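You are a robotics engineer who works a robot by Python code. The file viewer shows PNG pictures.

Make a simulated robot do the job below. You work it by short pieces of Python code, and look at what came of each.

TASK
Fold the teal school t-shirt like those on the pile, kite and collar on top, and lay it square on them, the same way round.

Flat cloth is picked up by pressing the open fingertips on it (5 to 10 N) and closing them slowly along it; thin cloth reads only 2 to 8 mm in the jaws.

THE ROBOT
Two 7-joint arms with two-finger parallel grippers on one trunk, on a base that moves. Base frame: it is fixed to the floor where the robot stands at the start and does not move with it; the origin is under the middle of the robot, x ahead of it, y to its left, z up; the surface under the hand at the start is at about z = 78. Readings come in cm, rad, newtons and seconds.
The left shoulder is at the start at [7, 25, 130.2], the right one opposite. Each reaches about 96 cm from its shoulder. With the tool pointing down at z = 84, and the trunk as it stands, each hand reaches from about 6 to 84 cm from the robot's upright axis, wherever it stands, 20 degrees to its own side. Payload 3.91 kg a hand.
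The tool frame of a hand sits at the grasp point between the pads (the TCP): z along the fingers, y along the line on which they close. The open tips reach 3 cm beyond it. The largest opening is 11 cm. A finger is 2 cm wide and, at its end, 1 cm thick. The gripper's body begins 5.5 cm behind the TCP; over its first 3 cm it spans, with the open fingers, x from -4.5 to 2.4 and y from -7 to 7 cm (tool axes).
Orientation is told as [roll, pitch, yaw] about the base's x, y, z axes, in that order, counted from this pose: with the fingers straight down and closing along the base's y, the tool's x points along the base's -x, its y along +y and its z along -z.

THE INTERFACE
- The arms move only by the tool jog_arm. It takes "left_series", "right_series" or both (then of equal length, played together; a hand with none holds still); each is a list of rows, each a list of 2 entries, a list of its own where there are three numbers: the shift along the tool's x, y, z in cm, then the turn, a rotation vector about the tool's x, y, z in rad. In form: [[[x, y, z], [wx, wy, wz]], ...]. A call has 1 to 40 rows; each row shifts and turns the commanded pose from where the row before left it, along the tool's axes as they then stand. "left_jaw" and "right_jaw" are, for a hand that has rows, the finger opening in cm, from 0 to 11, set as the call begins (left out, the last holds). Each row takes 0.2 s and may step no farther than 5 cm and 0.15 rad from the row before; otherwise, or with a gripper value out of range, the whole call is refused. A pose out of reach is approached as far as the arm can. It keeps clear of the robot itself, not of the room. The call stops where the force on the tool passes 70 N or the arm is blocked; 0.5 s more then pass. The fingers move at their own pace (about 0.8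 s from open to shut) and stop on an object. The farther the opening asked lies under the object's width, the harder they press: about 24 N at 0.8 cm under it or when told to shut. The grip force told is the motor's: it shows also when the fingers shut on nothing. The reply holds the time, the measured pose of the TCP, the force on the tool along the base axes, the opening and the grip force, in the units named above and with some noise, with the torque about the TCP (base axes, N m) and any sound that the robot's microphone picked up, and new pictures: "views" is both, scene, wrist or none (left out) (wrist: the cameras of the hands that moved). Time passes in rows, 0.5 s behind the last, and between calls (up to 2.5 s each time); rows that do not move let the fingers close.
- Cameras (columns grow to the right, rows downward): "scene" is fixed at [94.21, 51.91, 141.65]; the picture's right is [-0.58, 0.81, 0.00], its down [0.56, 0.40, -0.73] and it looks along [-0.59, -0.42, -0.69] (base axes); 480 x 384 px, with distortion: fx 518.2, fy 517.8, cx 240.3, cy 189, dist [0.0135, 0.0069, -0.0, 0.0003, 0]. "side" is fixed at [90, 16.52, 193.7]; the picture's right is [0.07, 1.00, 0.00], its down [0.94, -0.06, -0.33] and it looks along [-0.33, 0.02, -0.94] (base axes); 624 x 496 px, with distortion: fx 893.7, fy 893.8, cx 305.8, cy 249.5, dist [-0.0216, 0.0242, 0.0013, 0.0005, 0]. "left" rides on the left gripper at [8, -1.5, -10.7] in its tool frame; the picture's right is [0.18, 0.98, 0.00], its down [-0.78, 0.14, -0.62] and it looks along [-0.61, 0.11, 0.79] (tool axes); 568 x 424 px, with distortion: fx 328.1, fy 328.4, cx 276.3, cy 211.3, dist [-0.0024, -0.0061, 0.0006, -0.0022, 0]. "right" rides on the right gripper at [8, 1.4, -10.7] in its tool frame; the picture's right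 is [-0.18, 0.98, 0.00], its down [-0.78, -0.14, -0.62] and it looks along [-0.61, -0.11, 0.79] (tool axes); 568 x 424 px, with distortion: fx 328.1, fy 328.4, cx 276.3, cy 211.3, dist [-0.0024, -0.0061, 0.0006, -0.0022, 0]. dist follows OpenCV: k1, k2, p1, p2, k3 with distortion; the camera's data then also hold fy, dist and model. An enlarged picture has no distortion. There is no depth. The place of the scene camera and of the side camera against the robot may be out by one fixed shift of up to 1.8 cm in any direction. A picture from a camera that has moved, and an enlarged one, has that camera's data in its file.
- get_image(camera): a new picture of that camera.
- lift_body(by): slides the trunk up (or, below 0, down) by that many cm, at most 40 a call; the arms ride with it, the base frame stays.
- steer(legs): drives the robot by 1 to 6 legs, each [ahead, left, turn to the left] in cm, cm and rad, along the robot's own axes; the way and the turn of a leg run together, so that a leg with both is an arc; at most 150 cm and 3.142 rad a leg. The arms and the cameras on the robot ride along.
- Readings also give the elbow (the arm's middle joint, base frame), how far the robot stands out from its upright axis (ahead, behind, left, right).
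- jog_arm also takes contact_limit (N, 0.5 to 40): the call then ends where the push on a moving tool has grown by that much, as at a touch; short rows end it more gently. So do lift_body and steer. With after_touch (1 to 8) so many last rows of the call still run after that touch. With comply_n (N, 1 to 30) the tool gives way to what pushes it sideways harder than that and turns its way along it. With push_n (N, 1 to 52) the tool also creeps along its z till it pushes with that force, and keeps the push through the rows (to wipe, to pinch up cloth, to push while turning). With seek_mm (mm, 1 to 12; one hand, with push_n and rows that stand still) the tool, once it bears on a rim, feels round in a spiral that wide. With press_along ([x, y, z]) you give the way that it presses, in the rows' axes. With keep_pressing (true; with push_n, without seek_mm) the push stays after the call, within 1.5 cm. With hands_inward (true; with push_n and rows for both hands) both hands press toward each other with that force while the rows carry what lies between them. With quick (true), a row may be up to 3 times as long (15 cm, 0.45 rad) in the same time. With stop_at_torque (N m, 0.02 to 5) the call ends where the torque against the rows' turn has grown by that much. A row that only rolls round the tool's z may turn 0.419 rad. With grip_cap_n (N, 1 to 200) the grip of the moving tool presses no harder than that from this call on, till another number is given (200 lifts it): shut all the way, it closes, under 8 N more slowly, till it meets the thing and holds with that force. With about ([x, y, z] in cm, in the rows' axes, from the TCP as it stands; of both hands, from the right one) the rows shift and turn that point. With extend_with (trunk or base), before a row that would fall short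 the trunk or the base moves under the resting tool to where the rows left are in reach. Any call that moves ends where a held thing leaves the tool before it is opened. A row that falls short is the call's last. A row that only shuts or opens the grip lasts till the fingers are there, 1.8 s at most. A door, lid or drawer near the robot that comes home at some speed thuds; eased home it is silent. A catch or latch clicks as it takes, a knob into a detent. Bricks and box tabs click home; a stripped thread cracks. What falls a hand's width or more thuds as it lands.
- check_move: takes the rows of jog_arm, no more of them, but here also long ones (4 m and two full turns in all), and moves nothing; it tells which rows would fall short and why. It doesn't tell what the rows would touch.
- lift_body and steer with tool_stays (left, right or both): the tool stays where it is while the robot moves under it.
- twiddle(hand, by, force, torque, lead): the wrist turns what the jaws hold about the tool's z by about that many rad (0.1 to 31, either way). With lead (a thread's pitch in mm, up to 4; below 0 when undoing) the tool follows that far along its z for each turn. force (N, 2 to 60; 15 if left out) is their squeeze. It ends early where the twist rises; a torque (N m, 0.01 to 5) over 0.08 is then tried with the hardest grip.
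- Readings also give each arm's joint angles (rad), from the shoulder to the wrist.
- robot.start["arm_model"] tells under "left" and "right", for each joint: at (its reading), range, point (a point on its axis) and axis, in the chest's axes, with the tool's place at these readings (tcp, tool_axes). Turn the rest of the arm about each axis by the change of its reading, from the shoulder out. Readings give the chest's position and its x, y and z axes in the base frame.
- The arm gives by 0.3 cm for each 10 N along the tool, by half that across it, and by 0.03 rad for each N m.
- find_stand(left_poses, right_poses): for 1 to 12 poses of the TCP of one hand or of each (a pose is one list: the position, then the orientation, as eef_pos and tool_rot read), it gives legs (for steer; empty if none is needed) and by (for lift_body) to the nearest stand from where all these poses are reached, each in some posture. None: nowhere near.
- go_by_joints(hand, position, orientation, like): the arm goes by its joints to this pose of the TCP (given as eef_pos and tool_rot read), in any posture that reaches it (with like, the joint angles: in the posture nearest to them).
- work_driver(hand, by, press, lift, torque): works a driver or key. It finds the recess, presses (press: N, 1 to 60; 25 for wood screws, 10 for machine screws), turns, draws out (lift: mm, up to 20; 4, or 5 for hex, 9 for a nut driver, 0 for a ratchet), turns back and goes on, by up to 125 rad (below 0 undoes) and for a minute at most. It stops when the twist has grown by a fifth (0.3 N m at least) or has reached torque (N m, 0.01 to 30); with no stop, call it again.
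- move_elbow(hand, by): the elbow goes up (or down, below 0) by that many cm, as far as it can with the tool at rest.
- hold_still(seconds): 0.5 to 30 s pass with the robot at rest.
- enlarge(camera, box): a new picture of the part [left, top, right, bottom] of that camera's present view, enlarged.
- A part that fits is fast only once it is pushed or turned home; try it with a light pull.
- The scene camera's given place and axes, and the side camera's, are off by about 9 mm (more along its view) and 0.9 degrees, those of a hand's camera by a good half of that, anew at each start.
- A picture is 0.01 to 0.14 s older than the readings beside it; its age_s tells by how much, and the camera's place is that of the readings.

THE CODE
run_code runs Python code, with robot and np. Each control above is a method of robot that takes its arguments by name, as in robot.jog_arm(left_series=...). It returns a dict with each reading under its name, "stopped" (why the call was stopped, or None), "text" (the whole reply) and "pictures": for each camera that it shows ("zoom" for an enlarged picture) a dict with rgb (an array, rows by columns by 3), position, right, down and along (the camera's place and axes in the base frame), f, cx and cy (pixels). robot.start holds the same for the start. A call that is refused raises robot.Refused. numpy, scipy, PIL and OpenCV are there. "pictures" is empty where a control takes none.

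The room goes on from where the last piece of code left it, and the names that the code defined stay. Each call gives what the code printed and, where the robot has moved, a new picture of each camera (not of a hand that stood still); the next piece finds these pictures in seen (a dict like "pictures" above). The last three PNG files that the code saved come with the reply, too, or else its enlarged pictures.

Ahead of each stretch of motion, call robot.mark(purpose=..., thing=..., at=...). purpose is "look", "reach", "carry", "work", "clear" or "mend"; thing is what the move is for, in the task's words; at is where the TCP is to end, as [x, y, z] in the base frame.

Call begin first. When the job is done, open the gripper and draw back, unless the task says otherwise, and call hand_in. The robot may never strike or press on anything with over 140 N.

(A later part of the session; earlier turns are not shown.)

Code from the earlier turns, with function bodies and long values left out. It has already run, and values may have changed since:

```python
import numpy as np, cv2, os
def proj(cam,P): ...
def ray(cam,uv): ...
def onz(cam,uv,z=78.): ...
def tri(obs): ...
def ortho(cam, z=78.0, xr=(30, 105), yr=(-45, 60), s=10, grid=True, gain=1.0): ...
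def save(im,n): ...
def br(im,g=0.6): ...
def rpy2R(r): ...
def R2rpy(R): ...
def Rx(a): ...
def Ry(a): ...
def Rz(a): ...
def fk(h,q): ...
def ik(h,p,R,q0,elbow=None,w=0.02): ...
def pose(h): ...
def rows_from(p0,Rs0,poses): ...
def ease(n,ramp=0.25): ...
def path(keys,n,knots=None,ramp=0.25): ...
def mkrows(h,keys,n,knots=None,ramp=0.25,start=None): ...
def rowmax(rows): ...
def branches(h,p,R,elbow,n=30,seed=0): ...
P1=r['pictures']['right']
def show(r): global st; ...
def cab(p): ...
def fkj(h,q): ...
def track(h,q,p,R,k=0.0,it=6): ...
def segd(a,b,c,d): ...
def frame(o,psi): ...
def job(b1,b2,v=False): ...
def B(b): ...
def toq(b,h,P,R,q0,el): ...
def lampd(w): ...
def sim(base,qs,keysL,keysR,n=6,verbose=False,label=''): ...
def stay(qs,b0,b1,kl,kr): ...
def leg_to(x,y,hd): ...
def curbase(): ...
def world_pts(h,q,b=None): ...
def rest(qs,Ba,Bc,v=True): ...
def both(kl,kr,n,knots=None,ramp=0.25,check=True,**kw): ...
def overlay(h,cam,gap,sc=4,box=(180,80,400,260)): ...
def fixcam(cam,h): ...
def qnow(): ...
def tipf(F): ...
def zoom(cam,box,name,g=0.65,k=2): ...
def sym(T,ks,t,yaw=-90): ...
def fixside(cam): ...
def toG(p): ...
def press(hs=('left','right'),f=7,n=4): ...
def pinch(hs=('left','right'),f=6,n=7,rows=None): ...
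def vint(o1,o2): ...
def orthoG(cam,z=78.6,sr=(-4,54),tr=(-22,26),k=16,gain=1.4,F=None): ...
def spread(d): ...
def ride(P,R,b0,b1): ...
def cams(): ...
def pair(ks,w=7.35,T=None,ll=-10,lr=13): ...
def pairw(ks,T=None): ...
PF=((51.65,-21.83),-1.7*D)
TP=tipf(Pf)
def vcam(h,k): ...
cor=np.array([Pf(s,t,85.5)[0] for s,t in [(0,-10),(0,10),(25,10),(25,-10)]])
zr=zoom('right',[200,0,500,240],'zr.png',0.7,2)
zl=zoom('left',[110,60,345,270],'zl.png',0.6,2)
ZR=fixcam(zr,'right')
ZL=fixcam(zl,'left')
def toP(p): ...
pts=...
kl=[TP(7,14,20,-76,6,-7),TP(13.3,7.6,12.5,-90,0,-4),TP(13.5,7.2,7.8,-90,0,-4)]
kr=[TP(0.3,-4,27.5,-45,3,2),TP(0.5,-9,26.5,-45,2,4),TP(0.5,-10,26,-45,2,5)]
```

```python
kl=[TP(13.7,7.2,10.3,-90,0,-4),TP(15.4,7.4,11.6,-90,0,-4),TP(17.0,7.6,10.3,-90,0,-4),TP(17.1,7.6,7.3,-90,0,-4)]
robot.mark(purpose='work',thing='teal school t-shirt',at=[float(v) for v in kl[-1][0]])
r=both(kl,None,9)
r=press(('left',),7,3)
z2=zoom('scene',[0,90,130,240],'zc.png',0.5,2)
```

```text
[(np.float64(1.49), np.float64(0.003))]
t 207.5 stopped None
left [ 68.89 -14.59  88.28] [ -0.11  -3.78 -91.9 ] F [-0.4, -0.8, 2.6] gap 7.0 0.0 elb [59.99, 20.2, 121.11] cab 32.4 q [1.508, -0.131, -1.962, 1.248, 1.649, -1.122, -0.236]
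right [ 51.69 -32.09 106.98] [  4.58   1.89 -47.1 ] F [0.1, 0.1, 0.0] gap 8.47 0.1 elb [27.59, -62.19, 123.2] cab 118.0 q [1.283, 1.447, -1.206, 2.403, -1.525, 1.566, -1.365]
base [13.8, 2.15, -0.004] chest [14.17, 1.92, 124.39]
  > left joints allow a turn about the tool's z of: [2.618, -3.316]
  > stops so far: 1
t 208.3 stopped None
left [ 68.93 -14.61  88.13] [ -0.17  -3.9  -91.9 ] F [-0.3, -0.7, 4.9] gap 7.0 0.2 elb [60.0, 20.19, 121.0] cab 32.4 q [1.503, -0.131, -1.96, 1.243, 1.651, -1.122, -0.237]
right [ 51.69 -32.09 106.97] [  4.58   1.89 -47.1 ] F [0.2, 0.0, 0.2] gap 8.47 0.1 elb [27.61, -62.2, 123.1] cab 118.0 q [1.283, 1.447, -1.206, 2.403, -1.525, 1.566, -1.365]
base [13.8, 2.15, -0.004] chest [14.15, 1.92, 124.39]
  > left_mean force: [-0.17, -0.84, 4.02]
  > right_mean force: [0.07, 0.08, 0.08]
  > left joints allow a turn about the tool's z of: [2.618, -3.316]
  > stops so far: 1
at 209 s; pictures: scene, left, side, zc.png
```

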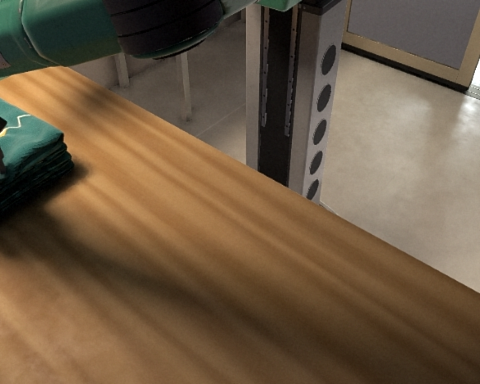

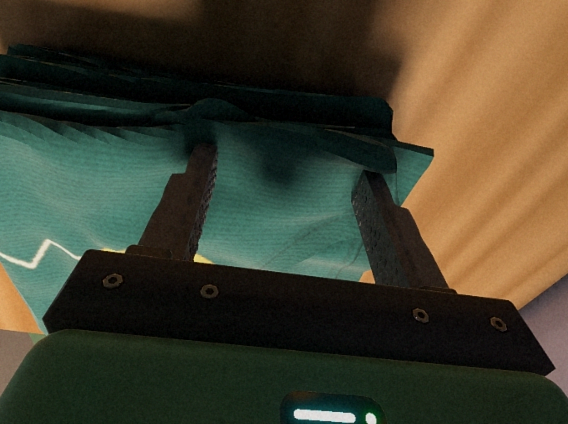

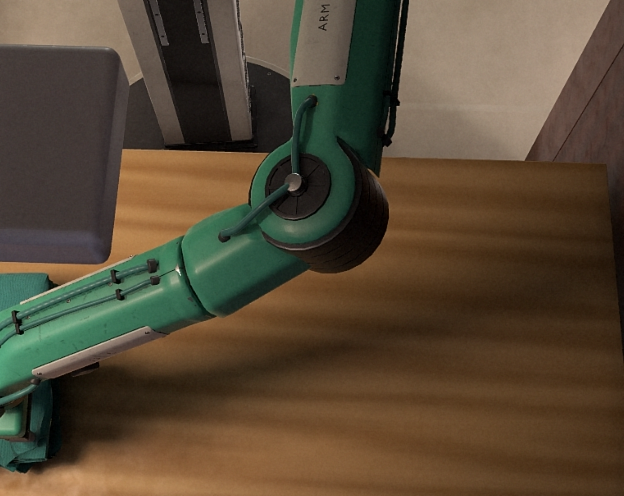

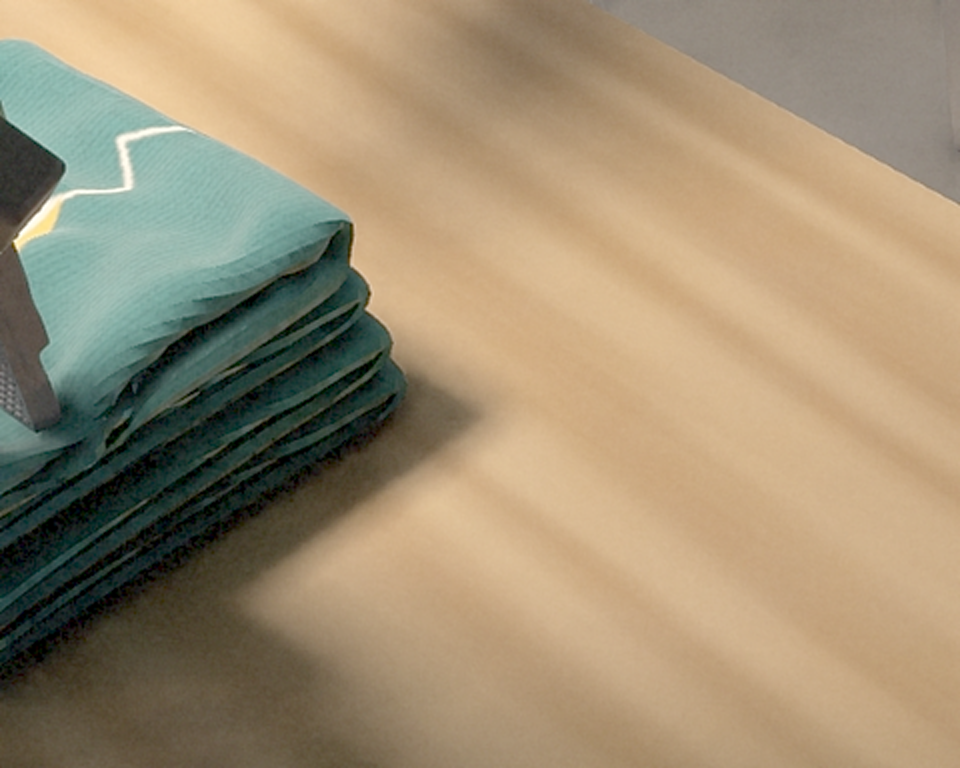

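```python
kl=[TP(17.0,7.8,13,-90,0,-4),TP(13,15,22,-84,3,-7),TP(7,24,27,-76,6,-12)]
print(np.round(proj(vcam('left',kl[-1]),cor)).tolist())
sim(B(curbase()),qnow(),kl,[pose('right')]*3)
robot.mark(purpose='clear',thing='teal school t-shirt',at=[float(v) for v in kl[-1][0]])
r=both(kl,None,12,left_jaw=8.5)
zl=zoom('left',[130,60,400,270],'zl.png',0.6,2)
z1=zoom('side',[0,260,180,490],'zs.png',0.55,2)
z2=zoom('scene',[0,90,130,240],'zc.png',0.5,2)
```

```text
[[139.0, 213.0], [162.0, 108.0], [352.0, 176.0], [286.0, 249.0]]
    {'errL': 0.0, 'errR': 0.0, 'cab': 10.5, 'arm': 25.4, 'lamp': 35.3, 'low': 34.8}
[(np.float64(3.44), np.float64(0.045))]
t 211.2 stopped None
left [ 58.96   2.63 107.71] [  3.21 -13.29 -77.52] F [-0.4, -0.6, -0.5] gap 8.5 0.1 elb [56.1, 42.8, 135.11] cab 10.2 q [1.874, 0.447, -1.833, 2.115, 1.616, -1.115, 0.307]
right [ 51.69 -32.07 106.98] [  4.58   1.89 -47.1 ] F [-0.1, 0.1, 0.2] gap 8.47 0.1 elb [27.49, -62.3, 123.2] cab 118.1 q [1.279, 1.449, -1.208, 2.402, -1.527, 1.56, -1.37]
base [13.8, 2.15, -0.004] chest [14.13, 2.08, 124.45]
  > left joints allow a turn about the tool's z of: [3.316, -3.491]
  > stops so far: 1
at 211 s; pictures: scene, left, side, zl.png, zs.png, zc.png
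```

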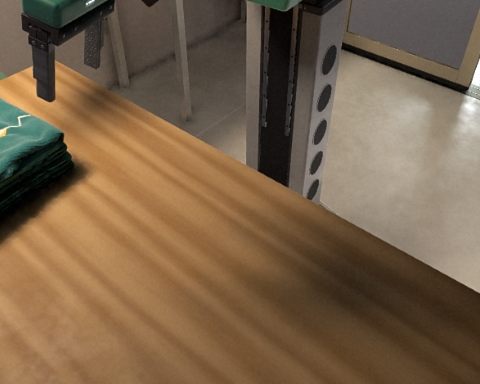

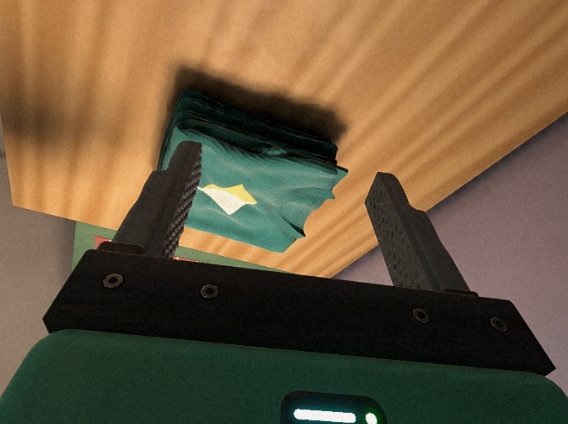

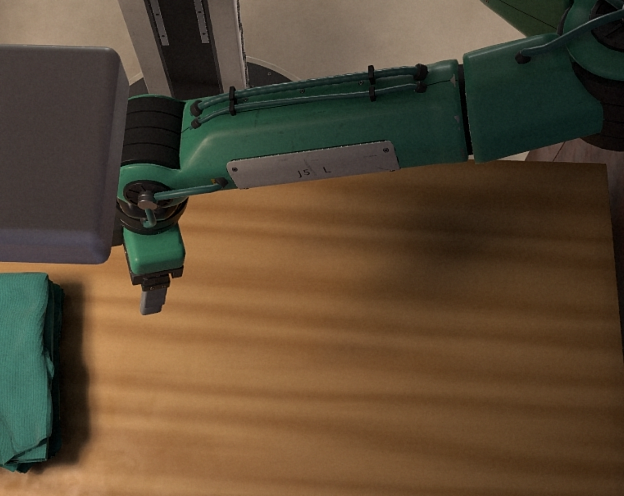

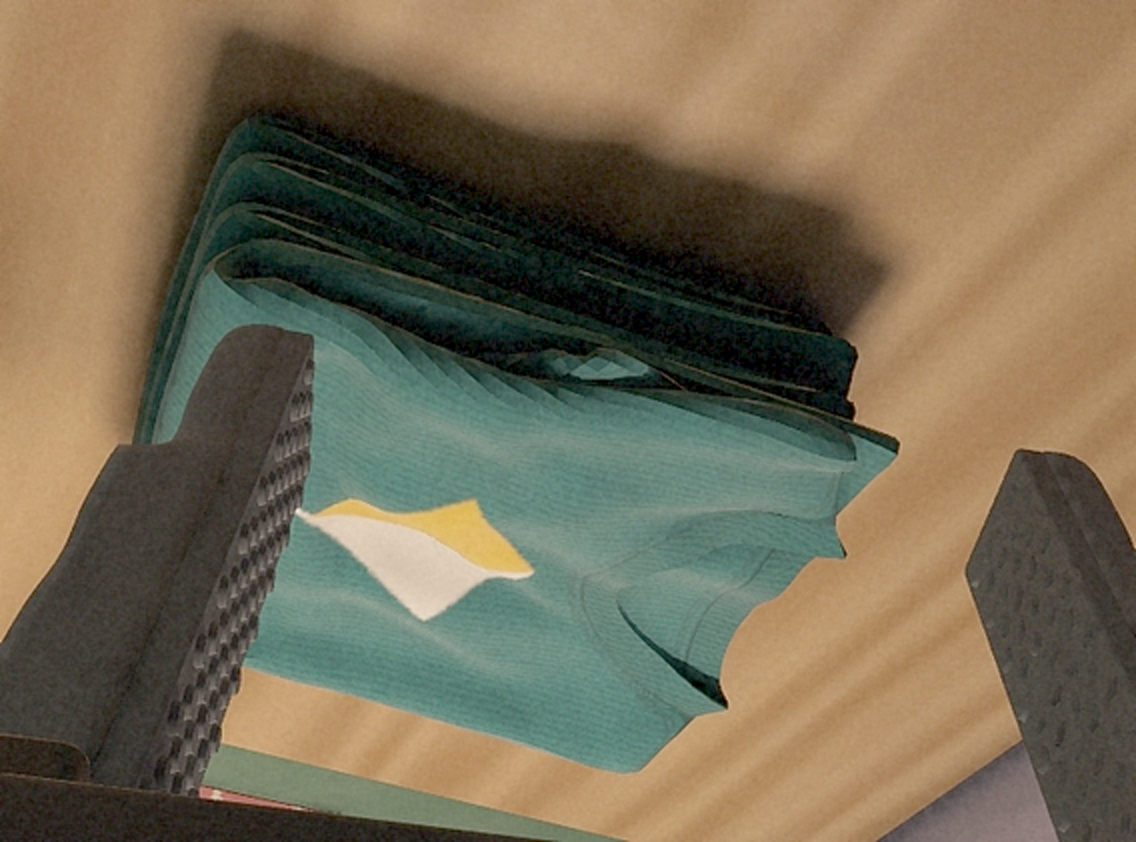

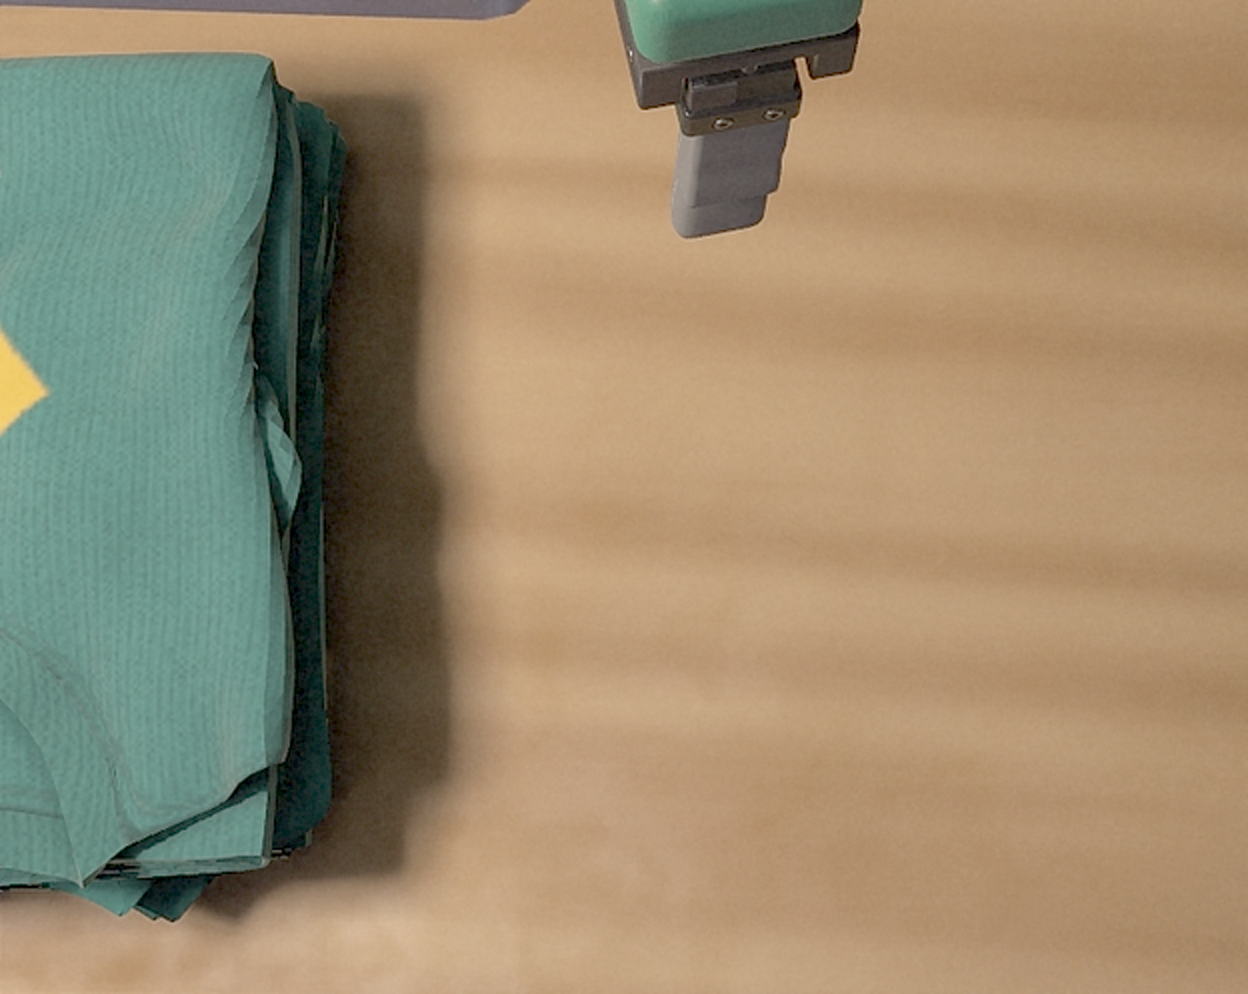

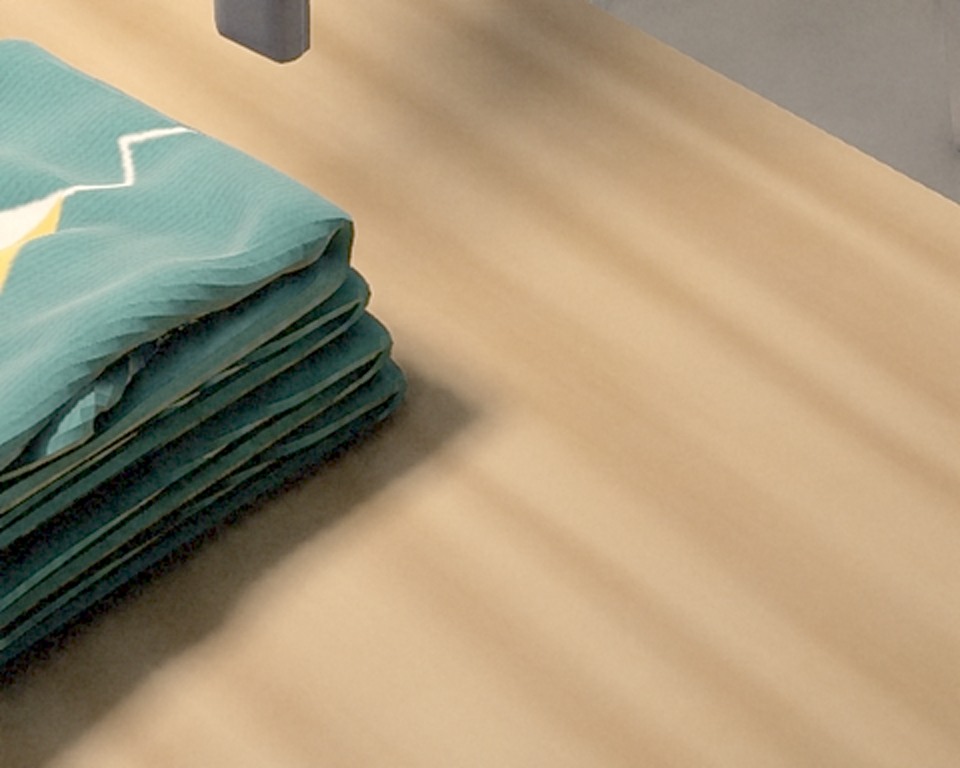

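```python
zr=zoom('right',[255,0,568,200],'zr.png',0.7,2)
ZR=fixcam(zr,'right');ZL=fixcam(zl,'left');ZS=fixside(z1)
for k,(u,v) in {'kiteL':((474,499),(47,392)),'collarL':((845,556),(80,886)),'shL':((856,452),(281,761)),'hemL':((898,449),(268,862)),'nearL':((215,268),(270,62))}.items():
    o=tri([(ZL,(u[0]/2,u[1]/2)),(ZS,(v[0]/2,v[1]/2))]);print(k,toP(o[0]),o[1])
a=orthoG(ZR,85.5,(-5,31),(-16,16),k=18,gain=1.4,F=PF)
b=orthoG(ZL,85.5,(-5,31),(-16,16),k=18,gain=1.6,F=PF)
c=orthoG(P1,83.3,(-5,31),(-16,16),k=18,gain=1.5,F=PF)
save(np.hstack([a,b,c]),'o.png')
```

```text
kiteL [10.9  3.6  8.5] [array([-3.3,  1.6]), array([2.8, 3.3])]
collarL [24.3  5.3  7.6] [array([-2.7,  1.8]), array([3.6, 2.5])]
shL [21.2 10.6  8.5] [array([-1.7,  1.2]), array([2.1, 1.3])]
hemL [23.6  9.9  6.7] [array([-1.3,  0.9]), array([1.7, 1. ])]
nearL [1.3 9.  8.1] [array([-3.8,  1.3]), array([2. , 3.2])]
at 211 s; pictures: zr.png, o.png
```

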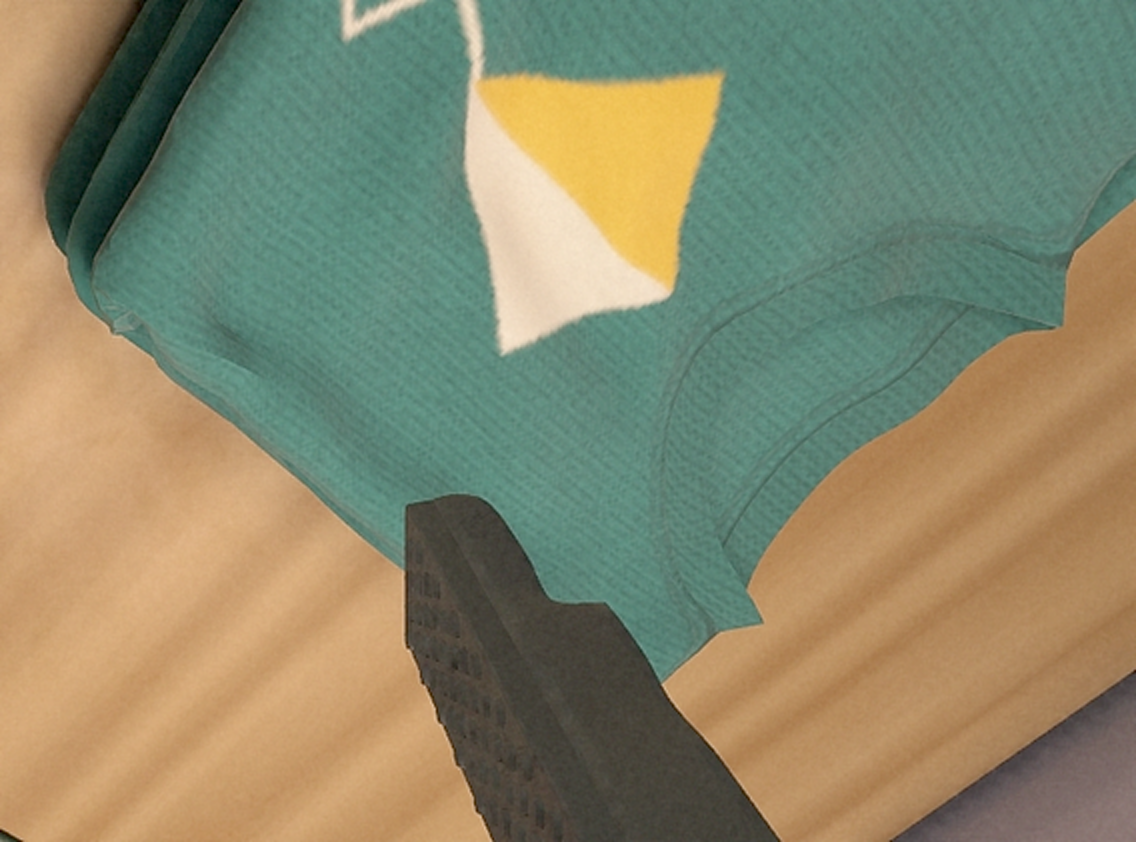

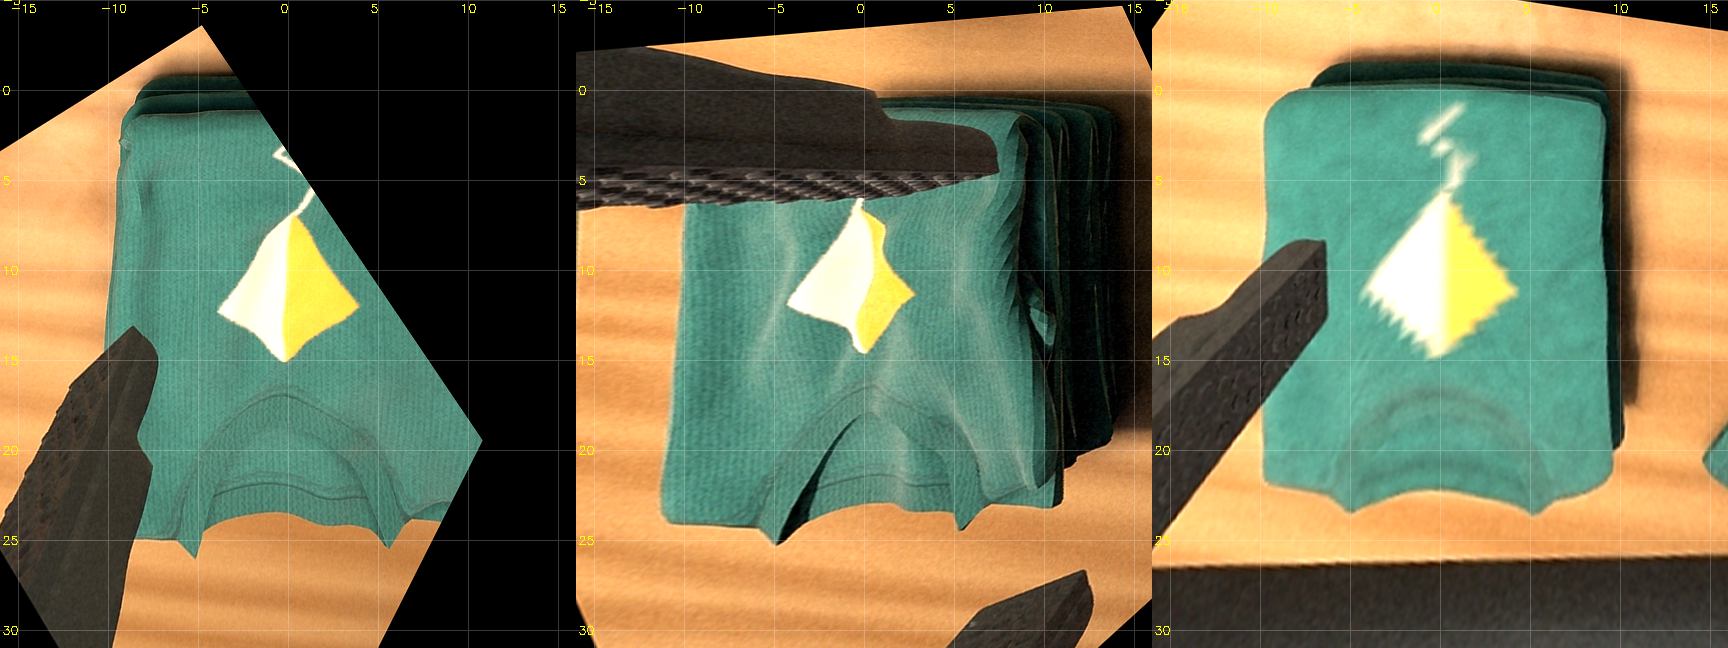

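Request:
hand_in()

```text
Handed in.
```

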